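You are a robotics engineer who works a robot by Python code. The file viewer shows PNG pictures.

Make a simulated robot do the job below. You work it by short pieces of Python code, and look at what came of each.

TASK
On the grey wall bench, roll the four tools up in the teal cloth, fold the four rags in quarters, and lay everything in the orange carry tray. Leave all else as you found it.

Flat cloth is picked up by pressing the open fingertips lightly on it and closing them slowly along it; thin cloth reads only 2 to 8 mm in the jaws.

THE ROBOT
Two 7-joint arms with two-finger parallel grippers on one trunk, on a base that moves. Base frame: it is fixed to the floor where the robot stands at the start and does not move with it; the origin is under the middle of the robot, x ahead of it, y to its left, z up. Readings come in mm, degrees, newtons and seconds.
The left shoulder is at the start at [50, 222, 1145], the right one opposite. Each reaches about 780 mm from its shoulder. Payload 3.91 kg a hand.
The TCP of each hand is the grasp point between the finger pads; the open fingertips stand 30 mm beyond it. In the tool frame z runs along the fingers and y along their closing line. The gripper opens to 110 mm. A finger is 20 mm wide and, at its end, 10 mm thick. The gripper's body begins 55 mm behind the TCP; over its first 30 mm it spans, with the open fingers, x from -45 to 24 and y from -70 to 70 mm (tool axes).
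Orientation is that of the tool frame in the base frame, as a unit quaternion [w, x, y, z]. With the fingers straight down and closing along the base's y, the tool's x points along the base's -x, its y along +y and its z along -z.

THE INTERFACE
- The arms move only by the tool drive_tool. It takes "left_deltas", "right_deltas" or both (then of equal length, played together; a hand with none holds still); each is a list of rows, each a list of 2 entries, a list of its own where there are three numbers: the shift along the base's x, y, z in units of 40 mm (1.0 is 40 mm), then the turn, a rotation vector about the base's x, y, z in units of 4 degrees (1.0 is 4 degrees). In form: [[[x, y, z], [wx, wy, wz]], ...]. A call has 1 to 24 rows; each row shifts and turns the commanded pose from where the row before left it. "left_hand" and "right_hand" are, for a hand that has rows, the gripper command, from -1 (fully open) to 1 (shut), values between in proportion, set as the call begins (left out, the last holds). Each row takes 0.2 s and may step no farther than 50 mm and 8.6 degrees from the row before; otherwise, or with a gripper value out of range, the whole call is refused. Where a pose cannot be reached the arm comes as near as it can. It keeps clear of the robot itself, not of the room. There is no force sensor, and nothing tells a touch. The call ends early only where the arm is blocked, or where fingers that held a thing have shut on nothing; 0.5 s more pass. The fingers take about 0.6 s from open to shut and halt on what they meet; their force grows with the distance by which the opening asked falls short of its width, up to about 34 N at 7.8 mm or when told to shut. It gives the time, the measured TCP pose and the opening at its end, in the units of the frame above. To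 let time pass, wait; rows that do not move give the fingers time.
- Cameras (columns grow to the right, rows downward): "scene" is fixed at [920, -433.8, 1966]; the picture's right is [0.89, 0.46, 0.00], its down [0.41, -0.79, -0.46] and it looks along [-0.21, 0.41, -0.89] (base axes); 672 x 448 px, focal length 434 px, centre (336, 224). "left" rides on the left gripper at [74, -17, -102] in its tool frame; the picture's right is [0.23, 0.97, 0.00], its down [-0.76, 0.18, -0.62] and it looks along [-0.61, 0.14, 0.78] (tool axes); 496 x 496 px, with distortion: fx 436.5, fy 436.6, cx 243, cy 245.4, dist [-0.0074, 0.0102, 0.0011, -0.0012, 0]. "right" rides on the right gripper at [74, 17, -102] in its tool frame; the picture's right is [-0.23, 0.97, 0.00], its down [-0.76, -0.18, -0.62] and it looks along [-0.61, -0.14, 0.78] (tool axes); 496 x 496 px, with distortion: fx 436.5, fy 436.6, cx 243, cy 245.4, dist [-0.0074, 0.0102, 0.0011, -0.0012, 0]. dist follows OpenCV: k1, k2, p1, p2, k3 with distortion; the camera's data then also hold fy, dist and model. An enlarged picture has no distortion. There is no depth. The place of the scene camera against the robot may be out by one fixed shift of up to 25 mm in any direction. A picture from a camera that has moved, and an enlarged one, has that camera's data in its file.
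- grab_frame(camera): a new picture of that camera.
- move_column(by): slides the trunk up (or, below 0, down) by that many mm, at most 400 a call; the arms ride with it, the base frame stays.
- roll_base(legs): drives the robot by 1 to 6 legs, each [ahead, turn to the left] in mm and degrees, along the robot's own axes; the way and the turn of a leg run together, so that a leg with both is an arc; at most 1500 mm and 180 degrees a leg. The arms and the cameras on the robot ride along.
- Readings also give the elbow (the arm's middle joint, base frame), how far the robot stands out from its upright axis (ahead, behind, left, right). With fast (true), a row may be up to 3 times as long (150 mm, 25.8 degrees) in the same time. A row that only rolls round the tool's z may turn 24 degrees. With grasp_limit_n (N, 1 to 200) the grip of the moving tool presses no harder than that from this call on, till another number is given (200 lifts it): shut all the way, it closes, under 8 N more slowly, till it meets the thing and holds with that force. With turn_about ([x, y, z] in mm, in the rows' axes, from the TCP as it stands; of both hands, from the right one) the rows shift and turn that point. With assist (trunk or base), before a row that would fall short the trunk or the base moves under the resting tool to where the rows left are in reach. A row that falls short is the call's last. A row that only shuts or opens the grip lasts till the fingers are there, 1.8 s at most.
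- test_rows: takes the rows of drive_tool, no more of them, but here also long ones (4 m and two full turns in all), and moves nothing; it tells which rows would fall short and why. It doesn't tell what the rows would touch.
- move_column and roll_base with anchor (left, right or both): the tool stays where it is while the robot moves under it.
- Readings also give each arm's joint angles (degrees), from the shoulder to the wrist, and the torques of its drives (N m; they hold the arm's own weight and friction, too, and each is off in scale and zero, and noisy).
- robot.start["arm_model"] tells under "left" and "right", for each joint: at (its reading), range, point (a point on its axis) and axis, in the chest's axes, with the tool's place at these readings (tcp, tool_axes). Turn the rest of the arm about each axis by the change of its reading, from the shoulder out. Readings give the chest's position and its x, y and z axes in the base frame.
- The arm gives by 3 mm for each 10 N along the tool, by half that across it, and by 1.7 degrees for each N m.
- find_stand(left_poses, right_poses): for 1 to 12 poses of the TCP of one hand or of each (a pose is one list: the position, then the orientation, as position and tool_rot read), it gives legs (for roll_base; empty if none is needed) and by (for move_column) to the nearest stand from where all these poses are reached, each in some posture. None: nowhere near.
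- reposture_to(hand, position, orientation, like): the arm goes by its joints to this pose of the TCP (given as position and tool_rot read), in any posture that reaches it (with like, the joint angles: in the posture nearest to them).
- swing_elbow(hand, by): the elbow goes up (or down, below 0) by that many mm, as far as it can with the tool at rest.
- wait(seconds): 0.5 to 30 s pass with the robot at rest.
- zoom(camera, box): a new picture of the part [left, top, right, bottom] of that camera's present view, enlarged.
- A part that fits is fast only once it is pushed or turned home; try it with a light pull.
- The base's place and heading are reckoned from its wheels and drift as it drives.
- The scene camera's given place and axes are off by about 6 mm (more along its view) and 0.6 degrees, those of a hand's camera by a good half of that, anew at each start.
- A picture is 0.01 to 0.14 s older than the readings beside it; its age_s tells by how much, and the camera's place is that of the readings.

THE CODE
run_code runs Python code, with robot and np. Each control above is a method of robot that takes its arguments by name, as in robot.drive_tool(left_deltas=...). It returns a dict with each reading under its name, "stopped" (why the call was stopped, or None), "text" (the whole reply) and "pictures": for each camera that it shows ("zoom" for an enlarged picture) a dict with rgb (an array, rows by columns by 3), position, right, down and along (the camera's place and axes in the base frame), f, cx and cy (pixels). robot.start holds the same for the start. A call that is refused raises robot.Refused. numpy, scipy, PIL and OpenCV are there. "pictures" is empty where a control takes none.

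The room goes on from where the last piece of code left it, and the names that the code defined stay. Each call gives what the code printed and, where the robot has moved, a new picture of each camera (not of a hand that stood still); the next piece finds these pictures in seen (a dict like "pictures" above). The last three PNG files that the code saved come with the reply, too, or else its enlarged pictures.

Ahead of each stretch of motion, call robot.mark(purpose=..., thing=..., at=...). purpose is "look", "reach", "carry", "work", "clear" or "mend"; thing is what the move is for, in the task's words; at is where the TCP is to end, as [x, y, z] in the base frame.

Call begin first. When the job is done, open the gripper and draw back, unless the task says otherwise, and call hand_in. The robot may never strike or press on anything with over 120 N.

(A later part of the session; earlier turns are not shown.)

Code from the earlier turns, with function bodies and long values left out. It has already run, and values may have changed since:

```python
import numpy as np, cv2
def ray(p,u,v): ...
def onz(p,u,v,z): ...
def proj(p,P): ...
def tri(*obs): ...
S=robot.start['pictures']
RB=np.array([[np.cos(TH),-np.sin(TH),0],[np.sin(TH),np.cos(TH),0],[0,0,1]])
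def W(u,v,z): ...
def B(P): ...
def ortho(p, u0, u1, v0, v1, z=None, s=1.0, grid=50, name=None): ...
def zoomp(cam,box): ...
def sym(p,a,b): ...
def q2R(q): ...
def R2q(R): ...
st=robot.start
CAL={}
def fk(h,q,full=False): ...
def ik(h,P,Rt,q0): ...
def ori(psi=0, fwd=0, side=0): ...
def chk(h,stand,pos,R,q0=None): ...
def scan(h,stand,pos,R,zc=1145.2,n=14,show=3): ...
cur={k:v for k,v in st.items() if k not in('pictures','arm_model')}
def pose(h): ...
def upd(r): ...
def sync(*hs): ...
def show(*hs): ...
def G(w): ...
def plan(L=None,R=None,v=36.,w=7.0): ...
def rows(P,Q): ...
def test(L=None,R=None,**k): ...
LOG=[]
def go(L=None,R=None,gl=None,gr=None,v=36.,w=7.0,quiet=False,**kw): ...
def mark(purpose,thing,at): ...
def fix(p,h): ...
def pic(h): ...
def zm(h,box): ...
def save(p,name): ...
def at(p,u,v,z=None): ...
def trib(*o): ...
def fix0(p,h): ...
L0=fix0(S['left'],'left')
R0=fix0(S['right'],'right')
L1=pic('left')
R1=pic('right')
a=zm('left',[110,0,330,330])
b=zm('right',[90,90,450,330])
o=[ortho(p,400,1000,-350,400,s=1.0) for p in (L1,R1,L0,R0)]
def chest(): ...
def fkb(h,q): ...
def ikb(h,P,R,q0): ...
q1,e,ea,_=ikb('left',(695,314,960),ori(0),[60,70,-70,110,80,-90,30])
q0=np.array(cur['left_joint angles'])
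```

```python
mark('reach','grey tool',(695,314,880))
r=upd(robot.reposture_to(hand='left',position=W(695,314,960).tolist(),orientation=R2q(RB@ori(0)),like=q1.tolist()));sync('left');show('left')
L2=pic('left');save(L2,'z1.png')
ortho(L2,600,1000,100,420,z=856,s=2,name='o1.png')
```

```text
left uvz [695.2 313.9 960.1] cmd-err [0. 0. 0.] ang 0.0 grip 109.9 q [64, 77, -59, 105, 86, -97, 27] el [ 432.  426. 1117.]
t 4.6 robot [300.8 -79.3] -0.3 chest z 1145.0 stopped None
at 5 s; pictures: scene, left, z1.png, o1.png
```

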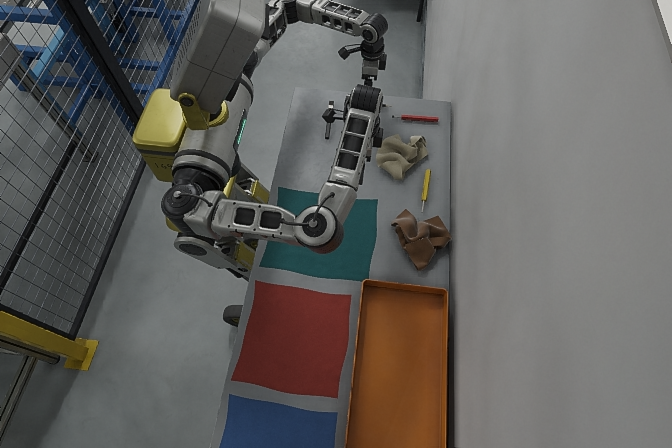

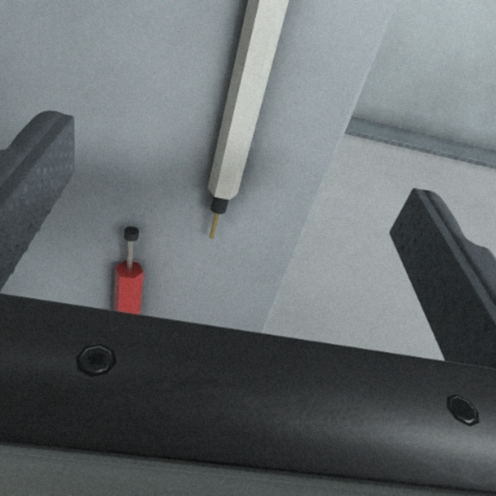

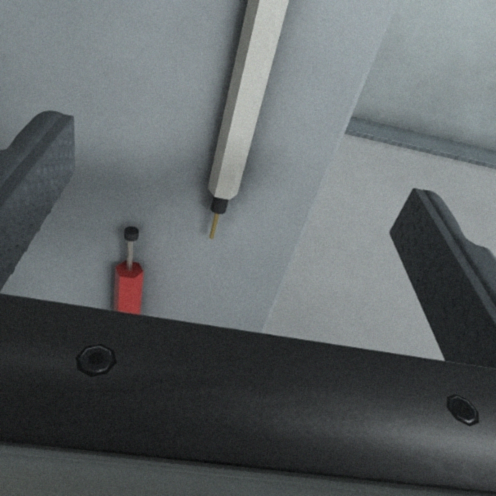

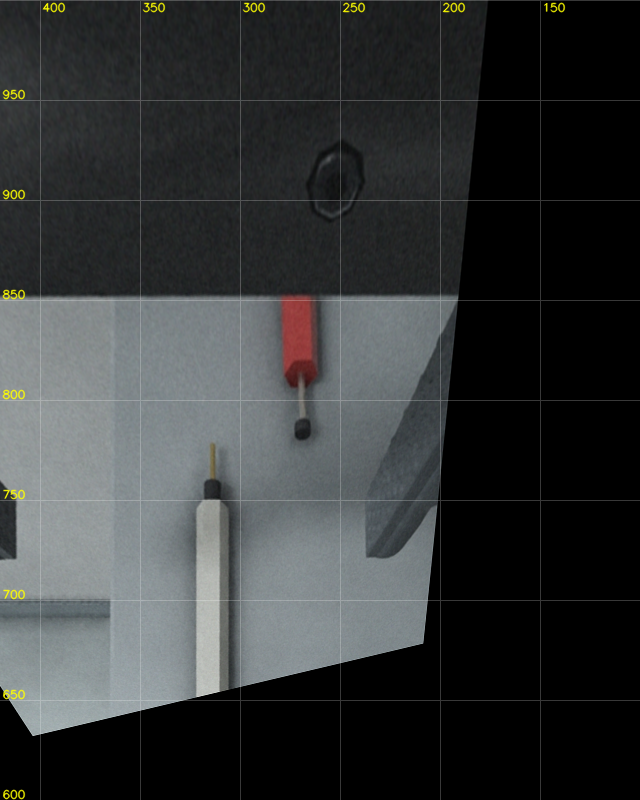

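```python
c=zm('left',[100,160,270,330]);save(c,'z1.png')
print('grey tip',trib((L1,205,281),(L2,212,239)))
print('grey collar',trib((L1,208.5,263),(L2,219,205)))
print('red knob',trib((L1,154,278),(L2,131,233.5)))
print('red shaft base',trib((L1,153,298),(L2,129.5,269)))
```

```text
grey tip (array([779.4, 315.4, 855.5]), [0.5, 0.5])
grey collar (array([750.5, 314. , 863.2]), [0.5, 0.5])
red knob (array([782.9, 269.7, 859. ]), [0.4, 0.4])
red shaft base (array([811.2, 270.9, 857.2]), [0.8, 0.8])
at 5 s; pictures: z1.png
```

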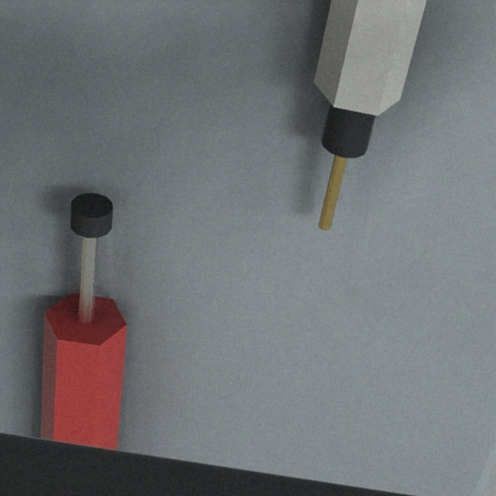

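```python
print('tip',trib((a,225,421),(c,325,228)))
print('knob',trib((a,149,418),(c,92,215)))
print('red bottom edge',at(c,80,295,850).round(1),'top edge',at(c,80,341,864).round(1),'corners',at(c,45,316,857).round(1),at(c,127,325,857).round(1))
for z in (848,850,852): print(z,at(c,80,295,z).round(1),at(c,80,341,z+14).round(1))
print('grey butt',at(a,275,202,857).round(1),'grey end',at(c,357,92,857).round(1))
```

```text
tip (array([781.5, 315.3, 852. ]), [0.6, 0.6])
knob (array([783.7, 269.8, 858.2]), [0.3, 0.3])
red bottom edge [812.5 267.6 850. ] top edge [812.2 270.4 864. ] corners [813.5 261.9 857. ] [812.2 278.7 857. ]
848 [814.3 267.3 848. ] [814.1 270.1 862. ]
850 [812.5 267.6 850. ] [812.2 270.4 864. ]
852 [810.6 267.9 852. ] [810.2 270.7 866. ]
grey butt [631.6 314.6 857. ] grey end [745.7 314.1 857. ]
at 5 s; pictures: none, as the robot has not moved
```

```python
ZB=850
go(L=[((696,314.3,900),ori(0),22),((696,314.3,883),None,10)],gl=46)
print(cur['left_joint torques'])
p=pic('left');save(p,'z1.png')
go(L=[(None,None)],gl=0,grasp_limit_n=15)
```

```text
left uvz [696.6 314.5 882.9] cmd-err [ 0.6  0.2 -0.1] ang 0.3 grip 46.1 q [55, 76, -63, 103, 80, -85, 26] el [ 431.  424. 1100.]
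t 6.0 robot [298.7 -79.3] -0.4 chest z 1145.0 stopped None
[6.34, 7.3, 4.61, 0.08, -0.1, 0.07, -0.09]
left uvz [696.5 314.6 882.6] cmd-err [ 0.5  0.3 -0.4] ang 0.3 grip 0.0 q [55, 76, -63, 103, 80, -85, 26] el [ 431.  424. 1100.]
t 8.4 robot [298.7 -79.3] -0.4 chest z 1145.0 stopped None
at 8 s; pictures: scene, left, z1.png
```

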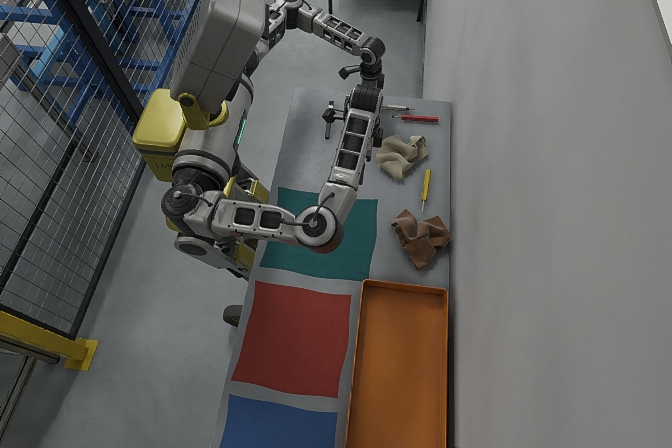

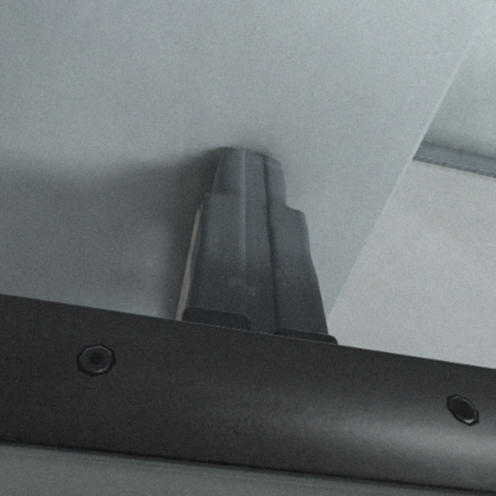

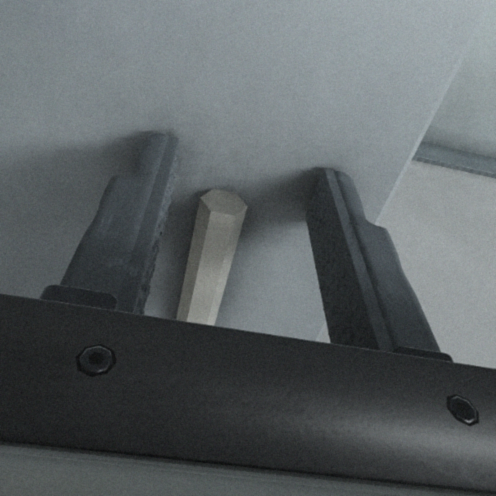

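```python
print('butt',at(p,224,205,857).round(1),'lower',at(p,197,321,857).round(1))
z=zoomp('scene',[350,80,455,150]);save(z,'z1.png')
ortho(z,700,980,200,400,z=857,s=3,name='o1.png')
ortho(p,650,850,240,400,z=857,s=3,name='o2.png')
print(LOG[-2])
```

```text
butt [705.3 309.3 857. ] lower [763.5 309.5 857. ]
time: 6.0
left_position: [547.0, 533.8, 882.9]
left_tool_rot: [-0.001, -0.171, 0.985, 0.001]
left_grip_width: 46.1
left_joint angles: [55.2, 75.5, -63.0, 103.3, 80.4, -85.3, 26.1]
left_joint torques: [6.34, 7.3, 4.61, 0.08, -0.1, 0.07, -0.09]
left_elbow: [260.0, 546.0, 1100.0]
right_position: [684.5, 171.6, 1082.4]
right_tool_rot: [-0.001, -0.173, 0.985, 0.0]
right_grip_width: 109.9
right_joint angles: [97.8, 10.9, -75.2, 90.2, -81.9, 106.1, -98.6]
right_joint torques: [16.49, 1.08, 4.25, 0.2, 0.0, 0.02, 0.01]
right_elbow: [719.0, -103.0, 1190.0]
left joints allow a turn about the tool's z of: [190.0, -140.0]
trunk travel left (down, up): [-387.0, 95.0]
robot x, y, heading: [307.8, 27.6, 19.6]
stands out: [450.0, 290.0, 570.0, 320.0]
chest position: [308.9, 25.6, 1145.0]
chest axes: [[0.9408, 0.3389, 0.0], [-0.3389, 0.9408, 0.0], [0.0, 0.0, 1.0]]
at 8 s; pictures: z1.png, o1.png, o2.png
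```

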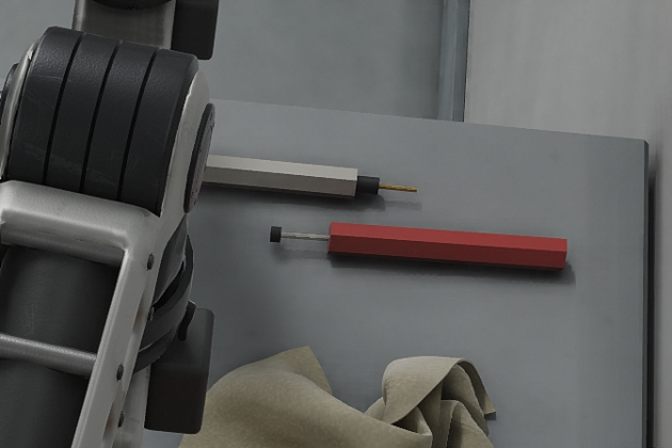

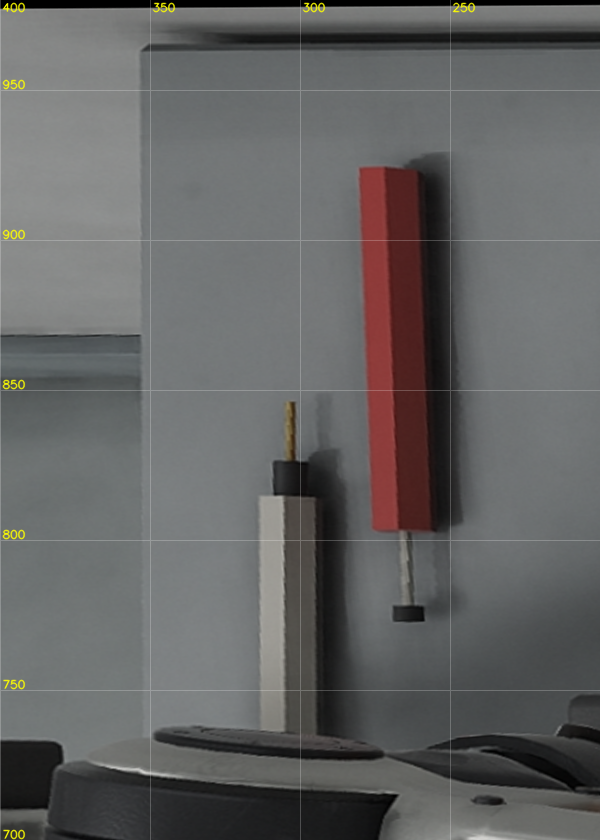

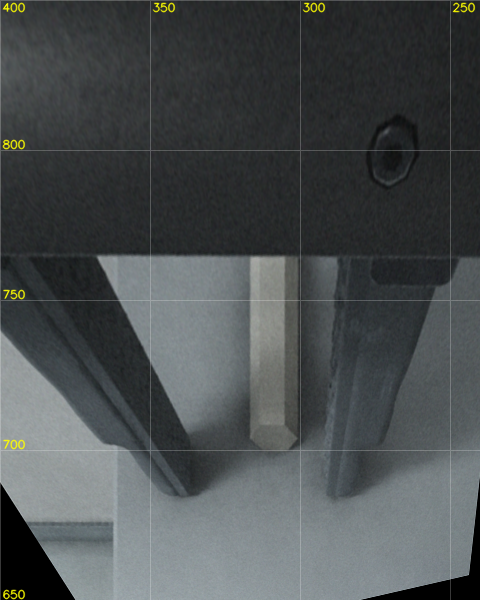

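```python
mark('mend','grey tool',(771,309,883))
go(L=[(None,None)],gl=40,quiet=True)
go(L=[((712,309.5,888),None,10),((771,309,883),None,20)])
```

```text
left uvz [771.1 309.6 883. ] cmd-err [0.1 0.6 0. ] ang 0.3 grip 40.1 q [63, 61, -65, 84, 77, -90, 20] el [ 495.  392. 1081.]
t 10.5 robot [298.7 -79.3] -0.4 chest z 1146.1 stopped None
at 10 s; pictures: scene, left
```

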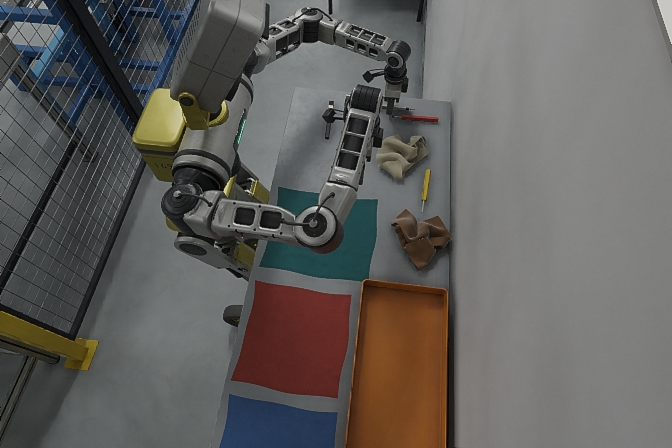

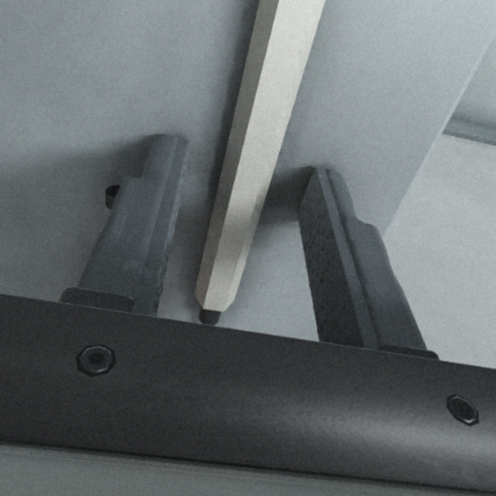

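```python
go(L=[(None,None)],gl=0)
assert cur['left_grip_width']>10
mark('carry','grey tool',(664,-174,885))
Lk=[((765,300,945),None,26),((715,100,965),ori(-50)),((664,-174,925),ori(-90))]
Rk=[((695,-130,1080),ori(-8)),((660,-310,1050),ori(-50)),((620,-490,1000),ori(-90))]
r=test(L=Lk,R=Rk)
if 'every row' in r['text']: go(L=Lk,R=Rk)
```

```text
left uvz [771.6 308.8 883.1] cmd-err [ 0.6 -0.2  0.1] ang 0.2 grip 14.9 q [63, 61, -65, 85, 77, -90, 20] el [ 496.  392. 1081.]
t 12.2 robot [298.7 -79.3] -0.4 chest z 1146.1 stopped None
18 rows: every row is in reach
left uvz [ 664.9 -174.1  925. ] cmd-err [ 0.9 -0.1  0. ] ang 0.3 grip 14.9 q [76, -2, -81, 89, 76, -98, -2] el [ 639.  112. 1077.]
right uvz [ 620.5 -491.5  999.6] cmd-err [ 0.5 -1.5 -0.4] ang 0.3 grip 109.9 q [93, 92, -84, 118, -86, 98, -63] el [ 358. -602. 1148.]
t 16.5 robot [298.7 -79.3] -0.4 chest z 1145.3 stopped None
at 17 s; pictures: scene, right, left
```

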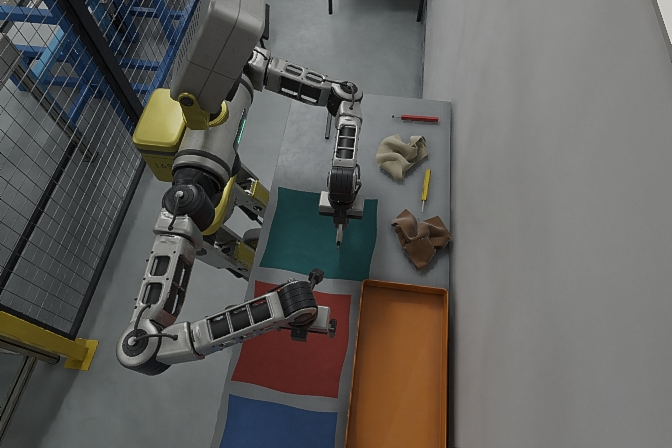

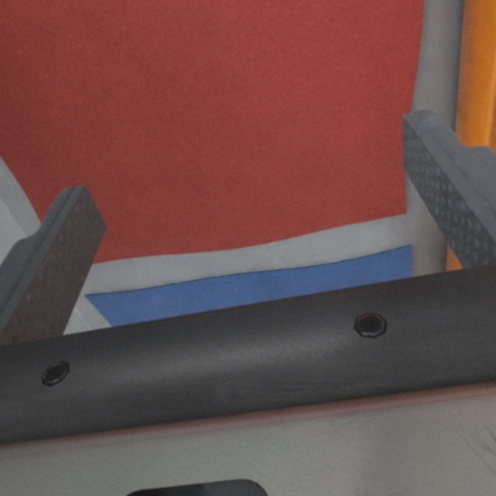

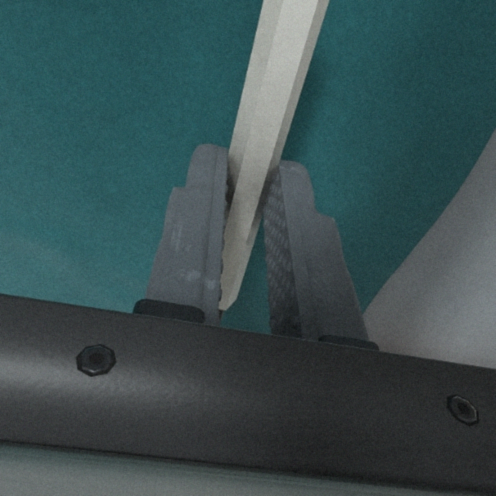

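```python
go(L=[((663.3,-174,897),None,18),((663.3,-174,885.3),None,8)])
mark('clear','grey tool',(663,-174,930))
go(L=[(None,None)],gl=34,quiet=True)
p=pic('left');save(p,'z1.png')
mark('reach','red tool',(868,272.5,883))
Lk=[((665,-170,935),None,26),((770,80,965),ori(-40)),((850,255,955),ori(0)),((866,272.5,925),ori(2))]
r=test(L=Lk)
if 'every row' in r['text']: go(L=Lk,gl=40)
L3=pic('left');ortho(L3,780,980,200,350,z=857,s=3,name='o1.png')
z=zoomp('scene',[270,180,420,280]);save(z,'z2.png')
```

```text
left uvz [ 664.4 -173.3  885.2] cmd-err [ 1.1  0.7 -0.1] ang 0.2 grip 14.9 q [73, -1, -85, 88, 73, -94, -2] el [ 634.  114. 1061.]
t 17.7 robot [298.7 -79.3] -0.4 chest z 1146.1 stopped None
17 rows: every row is in reach
left uvz [866.9 273.3 925.4] cmd-err [0.9 0.8 0.4] ang 0.3 grip 39.8 q [77, 41, -69, 56, 75, -95, 15] el [ 584.  320. 1098.]
t 22.1 robot [298.7 -79.3] -0.4 chest z 1145.9 stopped None
at 22 s; pictures: scene, left, z1.png, o1.png, z2.png
```

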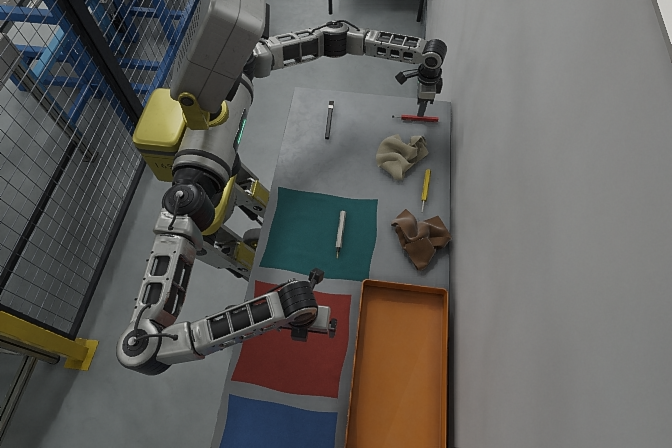

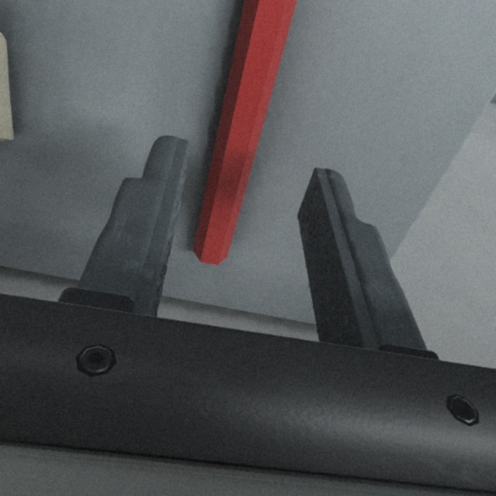

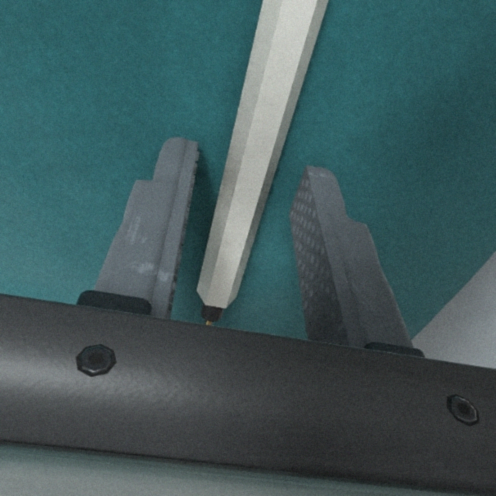

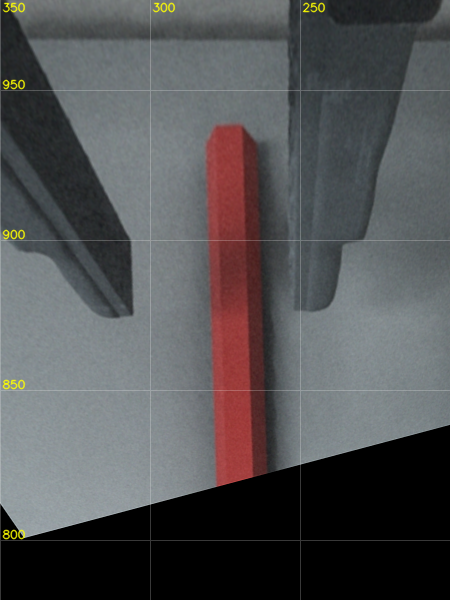

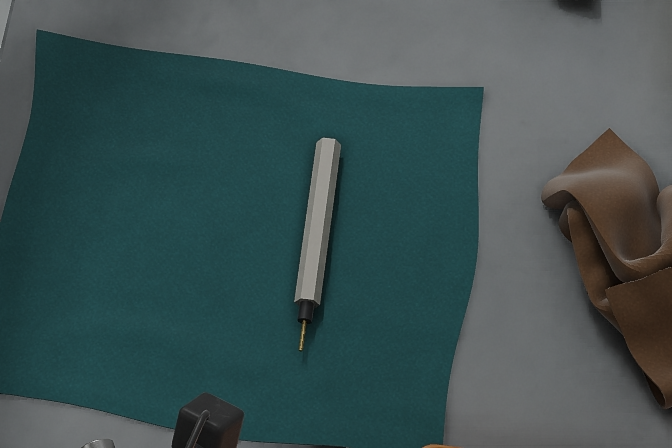

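```python
go(L=[((866,270.5,897),ori(1.7),16),((866,270.5,882.8),None,9)])
```

```text
left uvz [867.2 270.7 882.9] cmd-err [1.2 0.2 0.1] ang 0.2 grip 39.8 q [72, 40, -69, 55, 73, -90, 14] el [ 582.  315. 1079.]
t 23.4 robot [298.7 -79.3] -0.4 chest z 1145.9 stopped None
at 23 s; pictures: scene, left
```

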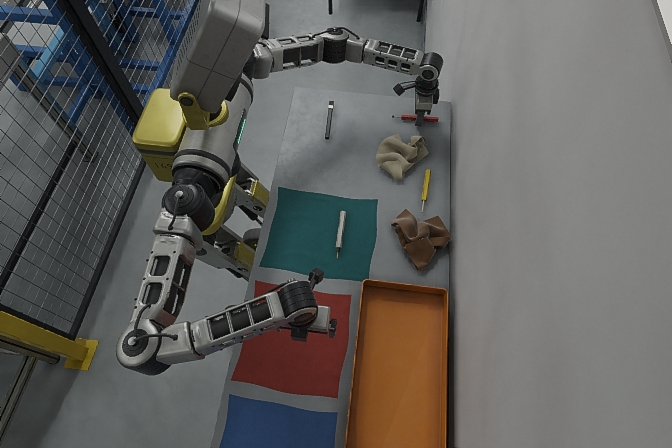

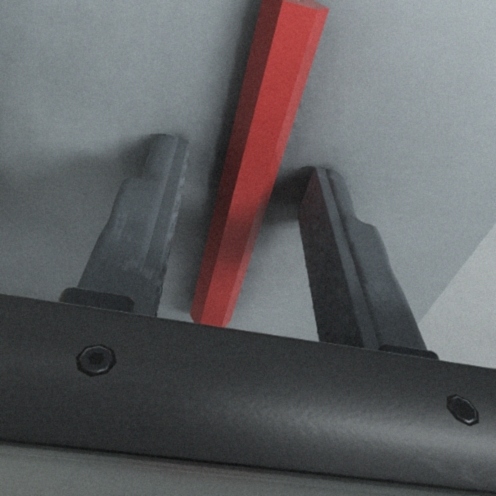

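```python
go(L=[(None,None)],gl=0)
assert cur['left_grip_width']>10
mark('carry','red tool',(634,-188,885))
Lk=[((858,262,950),None,26),((750,70,970),ori(-45)),((633,-188,922),ori(-90))]
go(L=Lk)
p=pic('left');ortho(p,580,740,-330,-100,z=858,s=3,name='o1.png')
```

```text
left uvz [867.1 270.9 882.8] cmd-err [1.1 0.4 0. ] ang 0.3 grip 15.8 q [72, 40, -69, 55, 73, -90, 14] el [ 582.  316. 1079.]
t 25.0 robot [298.7 -79.3] -0.4 chest z 1145.9 stopped None
left uvz [ 633.8 -188.7  921.9] cmd-err [ 0.8 -0.7 -0.1] ang 0.2 grip 15.8 q [75, -4, -83, 92, 76, -99, 4] el [ 636.   97. 1073.]
t 29.1 robot [298.7 -79.3] -0.4 chest z 1145.3 stopped None
at 29 s; pictures: scene, left, o1.png
```

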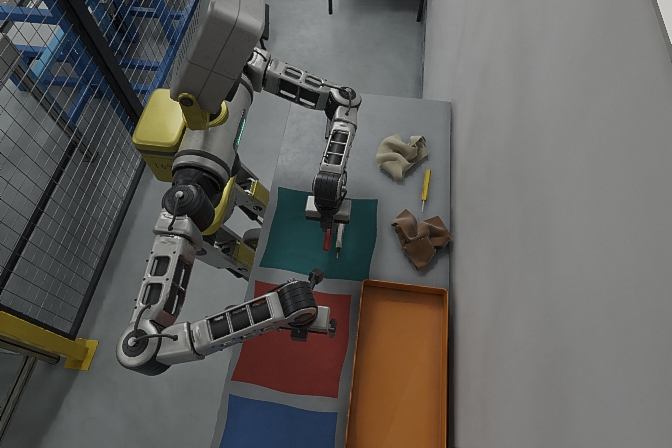

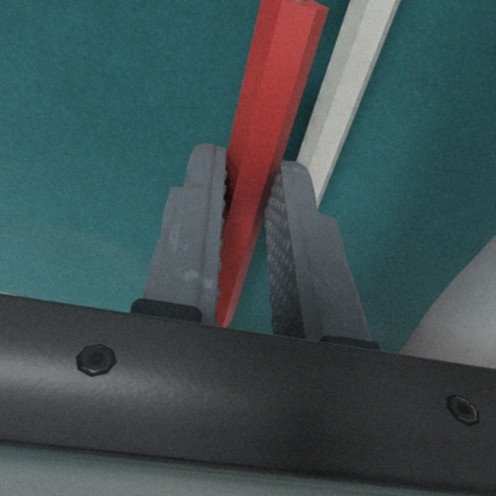

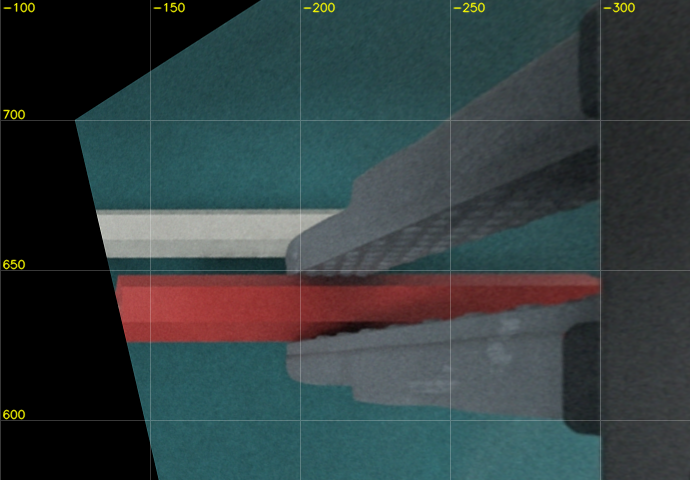

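```python
go(L=[((633.3,-188,897),None,16),((633.3,-188,885),None,8)])
mark('clear','red tool',(633,-188,930))
go(L=[(None,None)],gl=21.5)
p=pic('left');save(p,'z1.png')
ortho(R1,860,950,-110,110,z=857,s=4,name='o1.png')
print(at(R1,321,240,857).round(1),at(R1,438,228,857).round(1),at(R1,279,244,857).round(1))
z=zoomp('scene',[390,160,465,220]);ortho(z,860,990,-110,110,z=857,s=4,name='o2.png')
test(L=[((633,-188,930),None),((860,10,950),ori(-93)),((903,12,925),None),((903,12,883),None)])
```

```text
left uvz [ 634.1 -187.4  885.2] cmd-err [0.8 0.6 0.2] ang 0.2 grip 15.8 q [72, -4, -86, 91, 72, -95, 3] el [ 631.  100. 1055.]
t 30.3 robot [298.7 -79.3] -0.4 chest z 1145.3 stopped None
left uvz [ 634.2 -187.4  885.4] cmd-err [0.9 0.6 0.4] ang 0.2 grip 23.0 q [72, -4, -86, 91, 72, -95, 3] el [ 631.  100. 1055.]
t 31.4 robot [298.7 -79.3] -0.4 chest z 1145.3 stopped None
[892.5 -41.  857. ] [903.5  67.6 857. ] [888.1 -81.  857. ]
13 rows: every row is in reach
at 31 s; pictures: scene, left, z1.png, o1.png, o2.png
```

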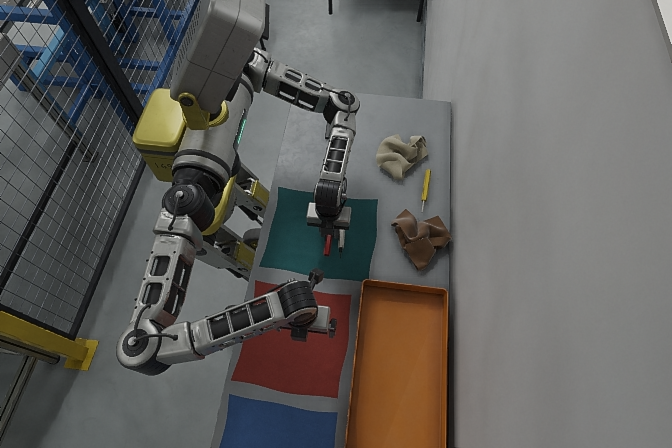

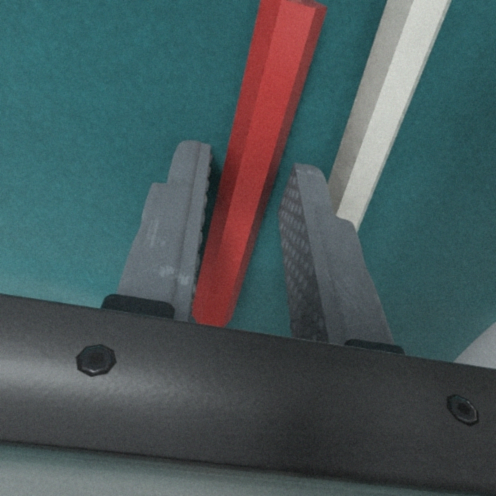

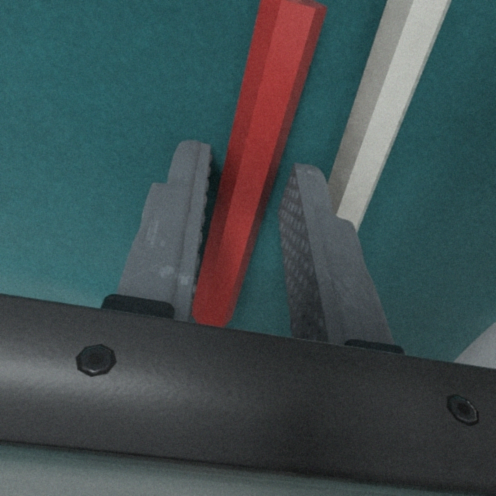

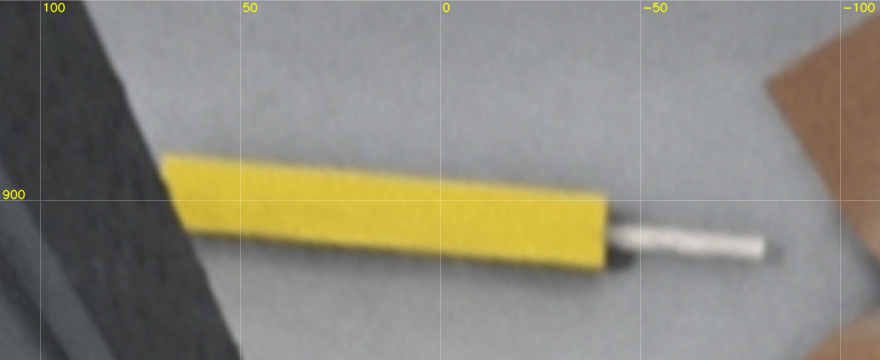

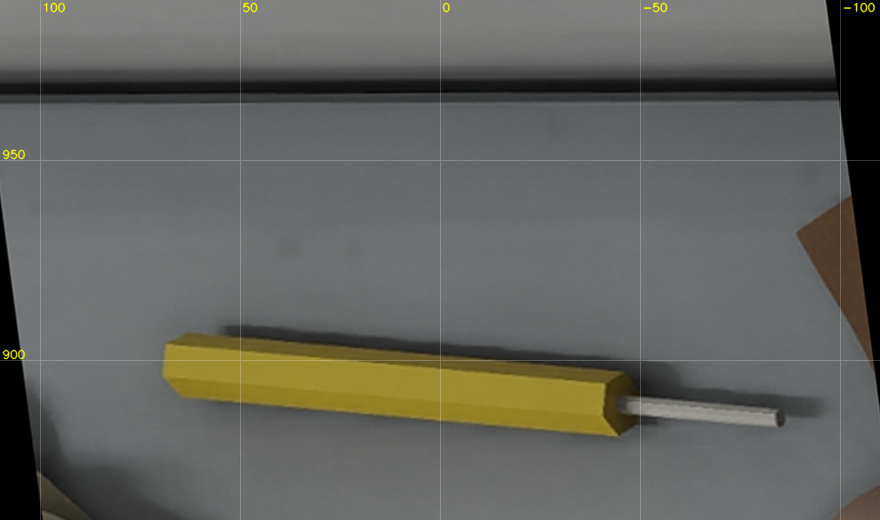

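```python
mark('reach','yellow tool',(897,8,883))
go(L=[((634,-187,925),None,22),((760,-90,960),ori(-92)),((875,0,950),ori(-95.3)),((895,8,922),None,24)],gl=None)
p=pic('left');ortho(p,840,1000,-120,100,z=857,s=3,name='o1.png')
z=zoomp('scene',[270,180,420,280]);save(z,'z2.png')
```

```text
left uvz [896.1   8.3 922.4] cmd-err [1.1 0.3 0.4] ang 0.3 grip 23.0 q [83, 6, -78, 40, 77, -91, -62] el [ 645.  150. 1111.]
t 34.2 robot [298.7 -79.3] -0.4 chest z 1145.3 stopped None
at 34 s; pictures: scene, left, o1.png, z2.png
```

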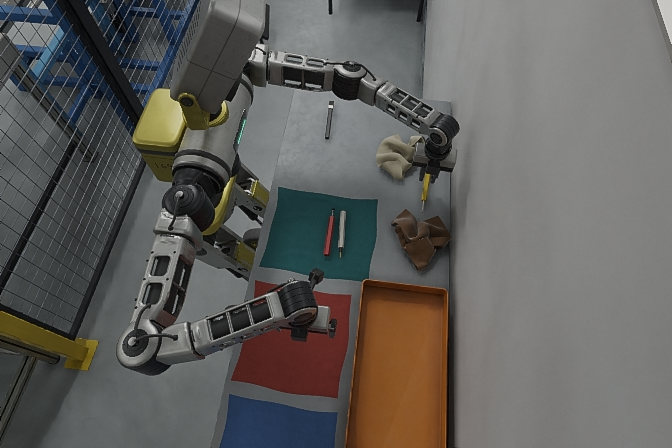

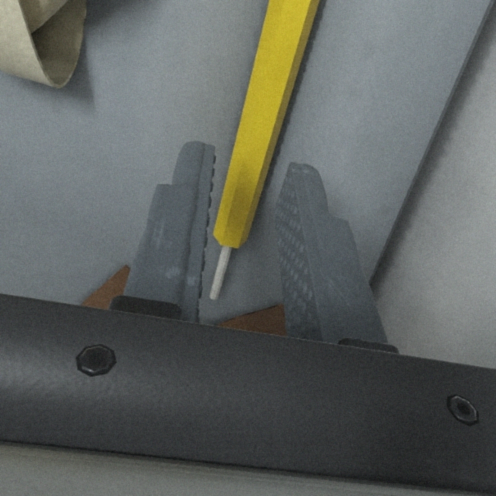

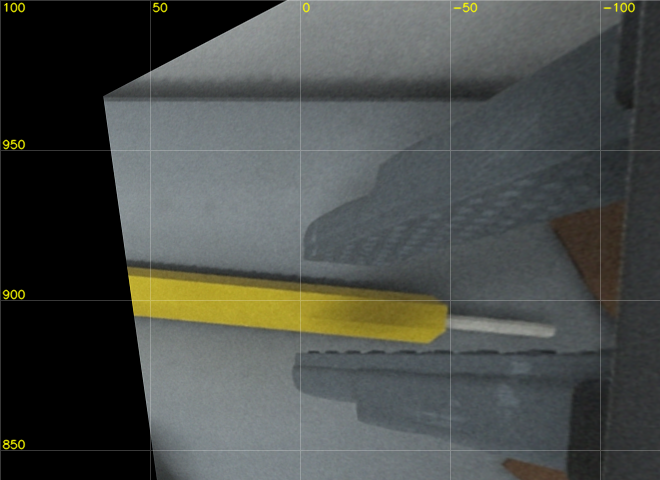

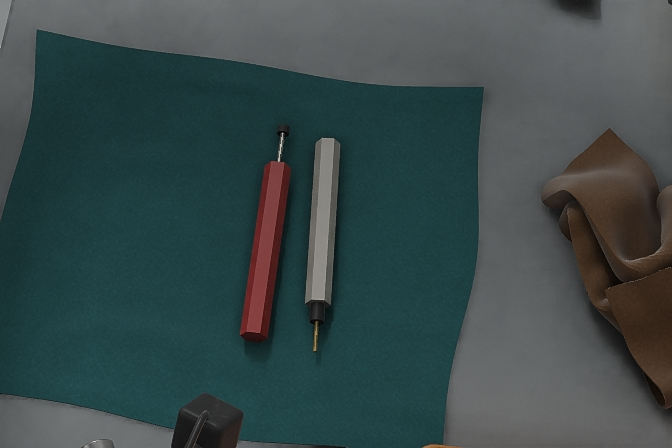

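```python
ortho(z,560,780,-330,-40,z=858,s=3,name='o1.png')
go(L=[((897,8,900),None,11),((897,8,882.8),None,9)],gl=38)
```

```text
left uvz [897.8   8.7 883.3] cmd-err [0.8 0.7 0.5] ang 0.2 grip 38.2 q [79, 4, -79, 36, 75, -87, -64] el [ 643.  142. 1092.]
t 35.4 robot [298.7 -79.3] -0.4 chest z 1145.3 stopped None
at 35 s; pictures: scene, left, o1.png
```

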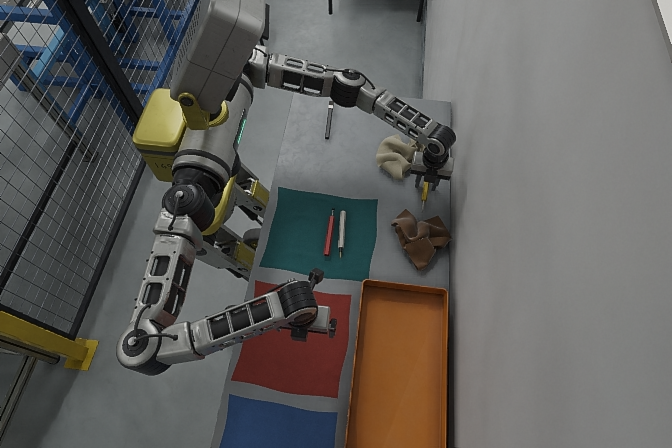

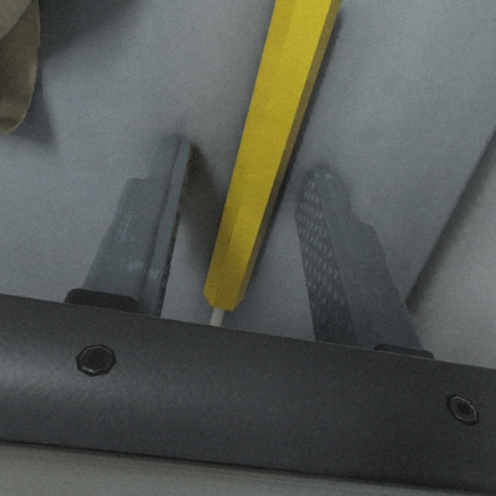

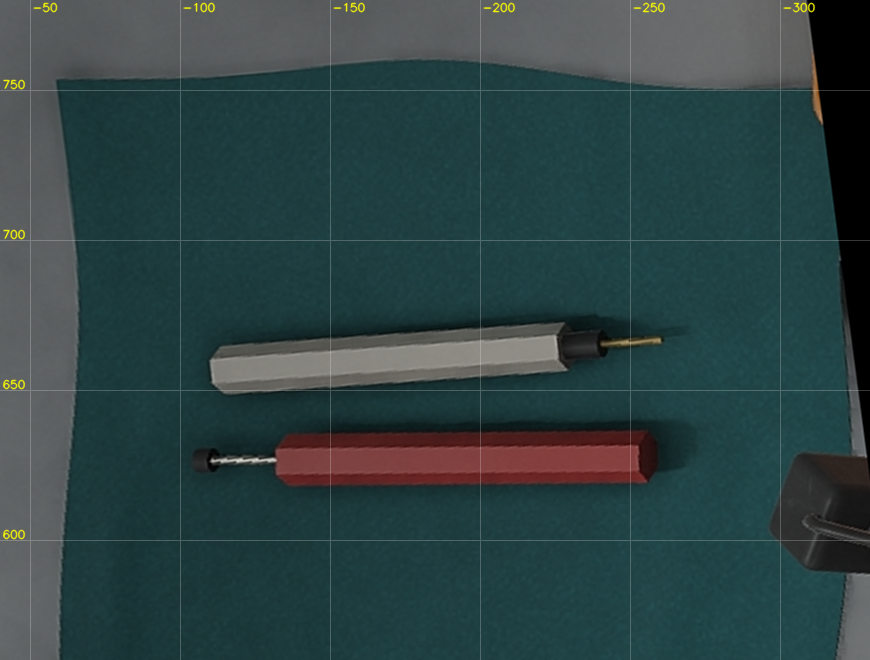

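```python
go(L=[(None,None)],gl=0)
assert cur['left_grip_width']>10
mark('carry','yellow tool',(650,-172,899))
go(L=[((890,6,945),None,26),((740,-100,960),ori(-91)),((650,-172,925),ori(-88),28),((649.7,-172,899.5),None,11)])
p=pic('left');ortho(p,580,740,-330,-100,z=862,s=3,name='o1.png')
```

```text
left uvz [897.9   8.6 883.5] cmd-err [0.9 0.6 0.7] ang 0.2 grip 14.9 q [79, 4, -79, 36, 75, -87, -64] el [ 643.  142. 1093.]
t 37.1 robot [298.7 -79.3] -0.4 chest z 1145.3 stopped None
left uvz [ 650.7 -172.4  900. ] cmd-err [ 1.  -0.4  0.5] ang 0.3 grip 14.9 q [74, -1, -84, 91, 74, -96, 2] el [ 636.  115. 1065.]
t 40.5 robot [298.7 -79.3] -0.4 chest z 1145.8 stopped None
at 41 s; pictures: scene, left, o1.png
```

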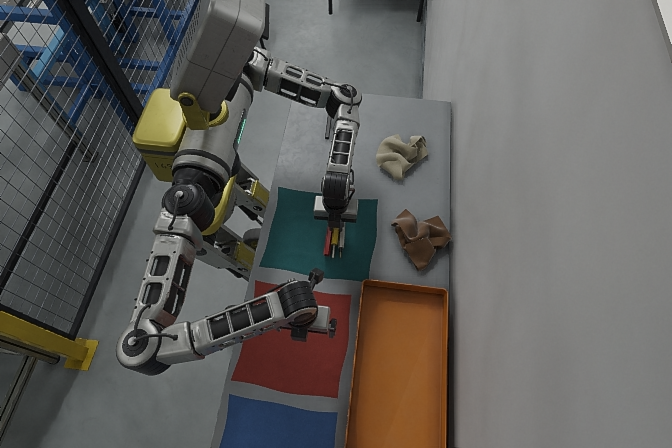

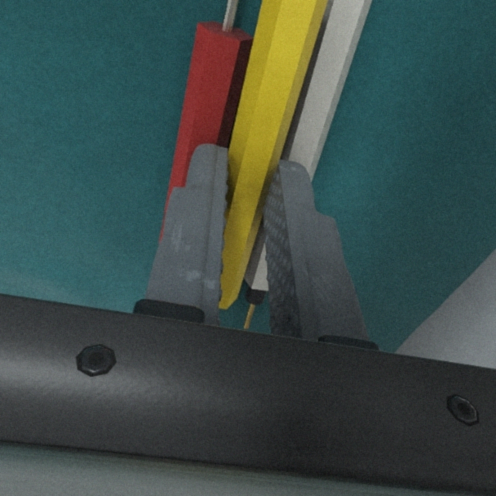

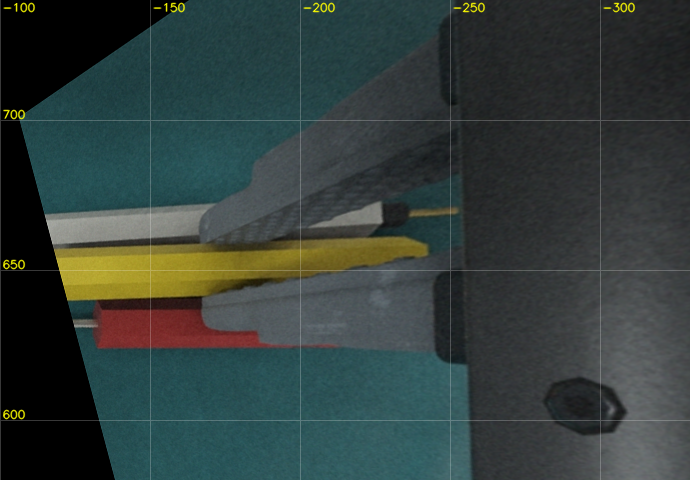

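```python
mark('clear','yellow tool',(650,-172,930))
go(L=[(None,None)],gl=24,quiet=True)
print(at(L0,143,284,857).round(1),at(L0,315,262,857).round(1),at(L1,252,52,857).round(1),at(L1,0,7,857).round(1))
mark('reach','black brush',(577,228,883))
Lk=[((648,-168,930),None,24),((600,120,945),ori(-88)),((576,226,922),None,28)]
r=test(L=Lk+[((576,226,883),None)])
if 'every row' in r['text']: go(L=Lk,gl=40)
p=pic('left');ortho(p,520,660,100,330,z=857,s=3,name='o1.png')
z=zoomp('scene',[300,195,390,270]);save(z,'z2.png')
```

```text
[581.7 153.8 857. ] [574.1 311.6 857. ] [575.5 311.2 857. ] [584.2 158.6 857. ]
15 rows: every row is in reach
left uvz [577.1 226.2 923.4] cmd-err [1.1 0.2 1.4] ang 0.3 grip 39.8 q [69, 88, -77, 138, 84, -85, -37] el [ 381.  437. 1139.]
t 44.4 robot [298.7 -79.3] -0.4 chest z 1146.0 stopped None
at 44 s; pictures: scene, left, o1.png, z2.png
```

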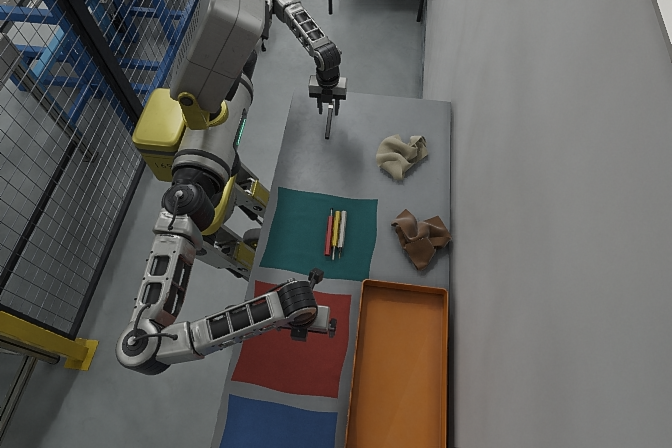

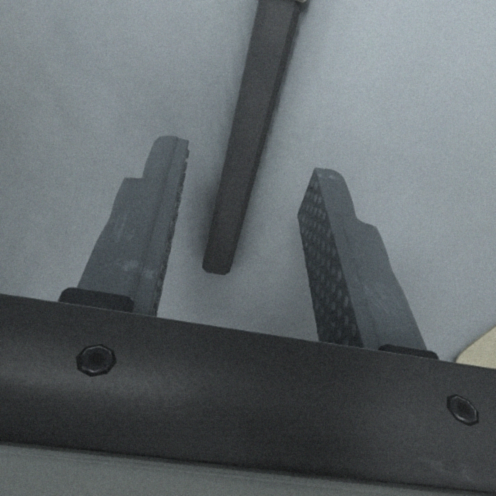

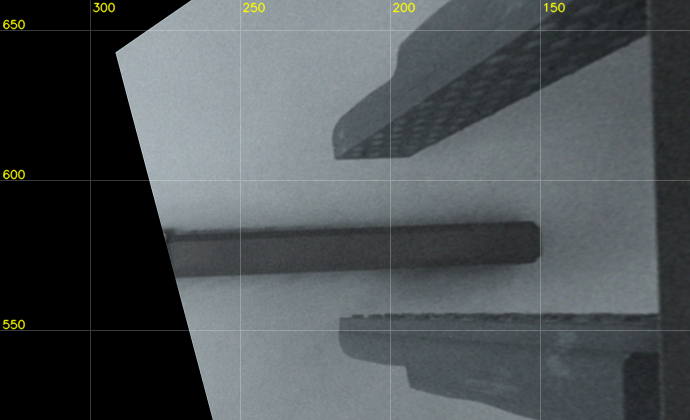

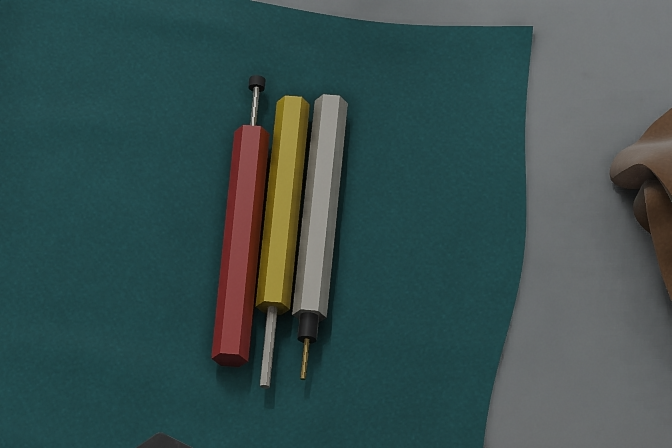

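```python
ortho(z,590,720,-300,-70,z=859,s=4,name='o1.png')
go(L=[((577,229,897),None,15),((577,229,881.5),None,9)])
```

```text
left uvz [578.1 229.6 882.6] cmd-err [1.1 0.6 1.1] ang 0.3 grip 39.8 q [63, 86, -81, 136, 76, -79, -37] el [ 386.  436. 1132.]
t 45.6 robot [298.7 -79.3] -0.4 chest z 1146.0 stopped None
at 46 s; pictures: scene, left, o1.png
```

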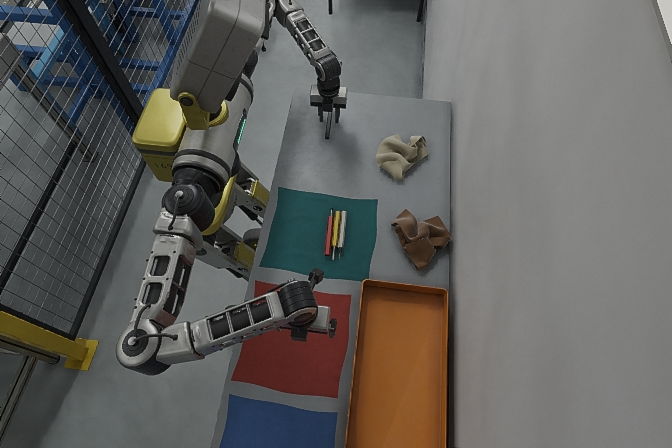

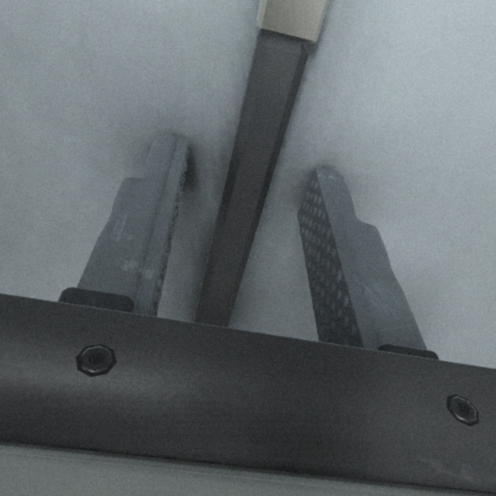

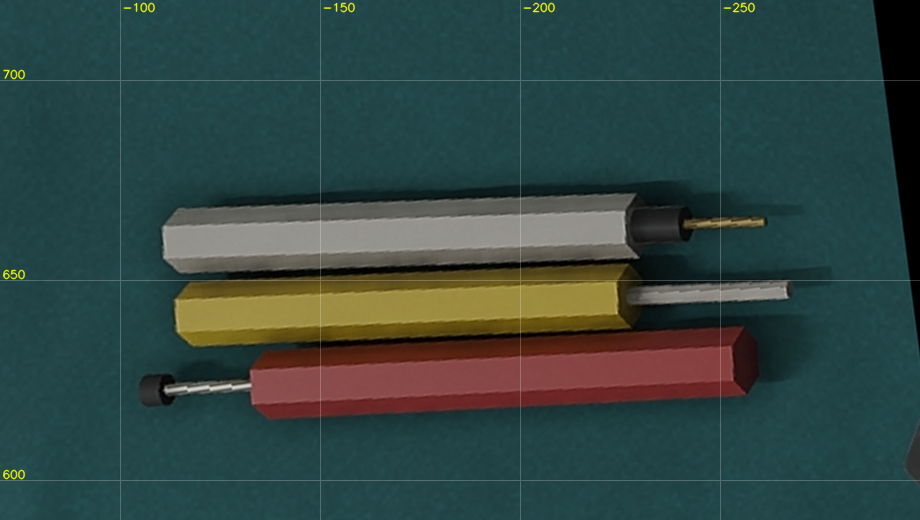

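```python
go(L=[(None,None)],gl=0)
assert cur['left_grip_width']>8
mark('carry','black brush',(658,-184,900))
go(L=[((580,215,935),None,24),((640,-90,948),ori(-88)),((657.5,-184,925),ori(-88),28),((657.5,-184,899.5),None,10)])
```

```text
left uvz [578.1 229.6 882.5] cmd-err [1.1 0.6 1. ] ang 0.3 grip 13.2 q [63, 86, -81, 136, 76, -79, -37] el [ 386.  436. 1132.]
t 47.3 robot [298.7 -79.3] -0.4 chest z 1146.0 stopped None
left uvz [ 659.  -183.8  899.5] cmd-err [1.5 0.2 0. ] ang 0.3 grip 13.2 q [76, -3, -86, 87, 75, -94, 1] el [ 637.  104. 1073.]
t 51.3 robot [298.7 -79.3] -0.4 chest z 1145.3 stopped None
at 51 s; pictures: scene, left
```

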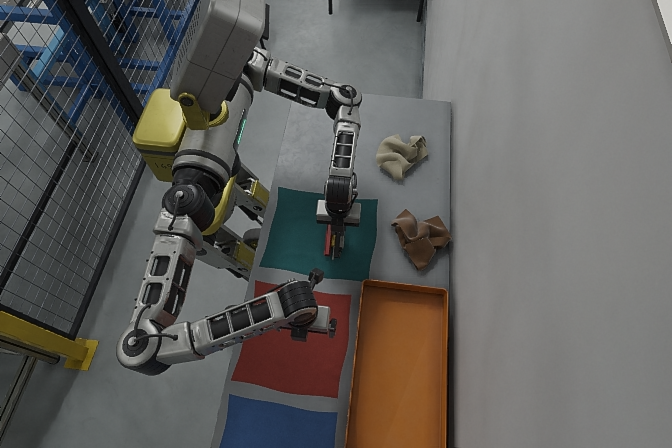

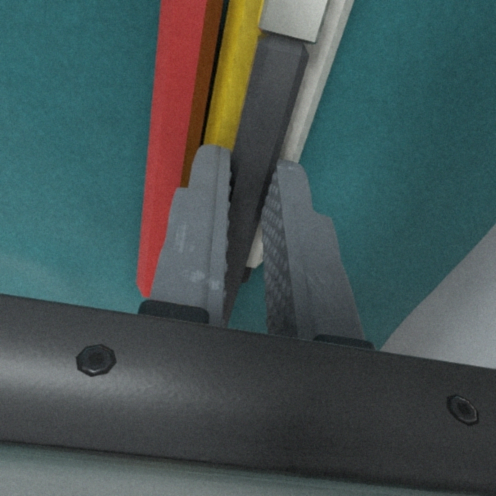

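```python
mark('clear','black brush',(660,-180,930))
go(L=[(None,None)],gl=24,quiet=True)
mark('reach','teal cloth',(735,-98,881))
Lk=[((659,-182,925),None,24),((700,-125,940),ori(-90)),((734,-97,915),None,26)]
Rk=[((635,-460,990),None),((700,-330,955),None),((733,-269,915),ori(-90),26)]
r=test(L=Lk,R=Rk)
if 'every row' in r['text']: go(L=Lk,R=Rk,gl=38,gr=38)
pl=pic('left');pr=pic('right')
save(np.vstack([ortho(pl,640,800,-340,-30,z=851,s=3),ortho(pr,640,800,-400,-90,z=851,s=3)]),'o1.png')
```

```text
9 rows: every row is in reach
left uvz [734.7 -97.5 915.9] cmd-err [ 0.7 -0.5  0.9] ang 0.3 grip 38.2 q [78, 11, -82, 87, 78, -94, -15] el [ 640.  176. 1087.]
right uvz [ 733.8 -269.2  914.8] cmd-err [ 0.8 -0.2 -0.2] ang 0.3 grip 37.9 q [85, 46, -91, 105, -94, 86, -31] el [ 568. -505. 1126.]
t 55.3 robot [298.7 -79.3] -0.4 chest z 1146.2 stopped None
at 56 s; pictures: scene, right, left, o1.png
```

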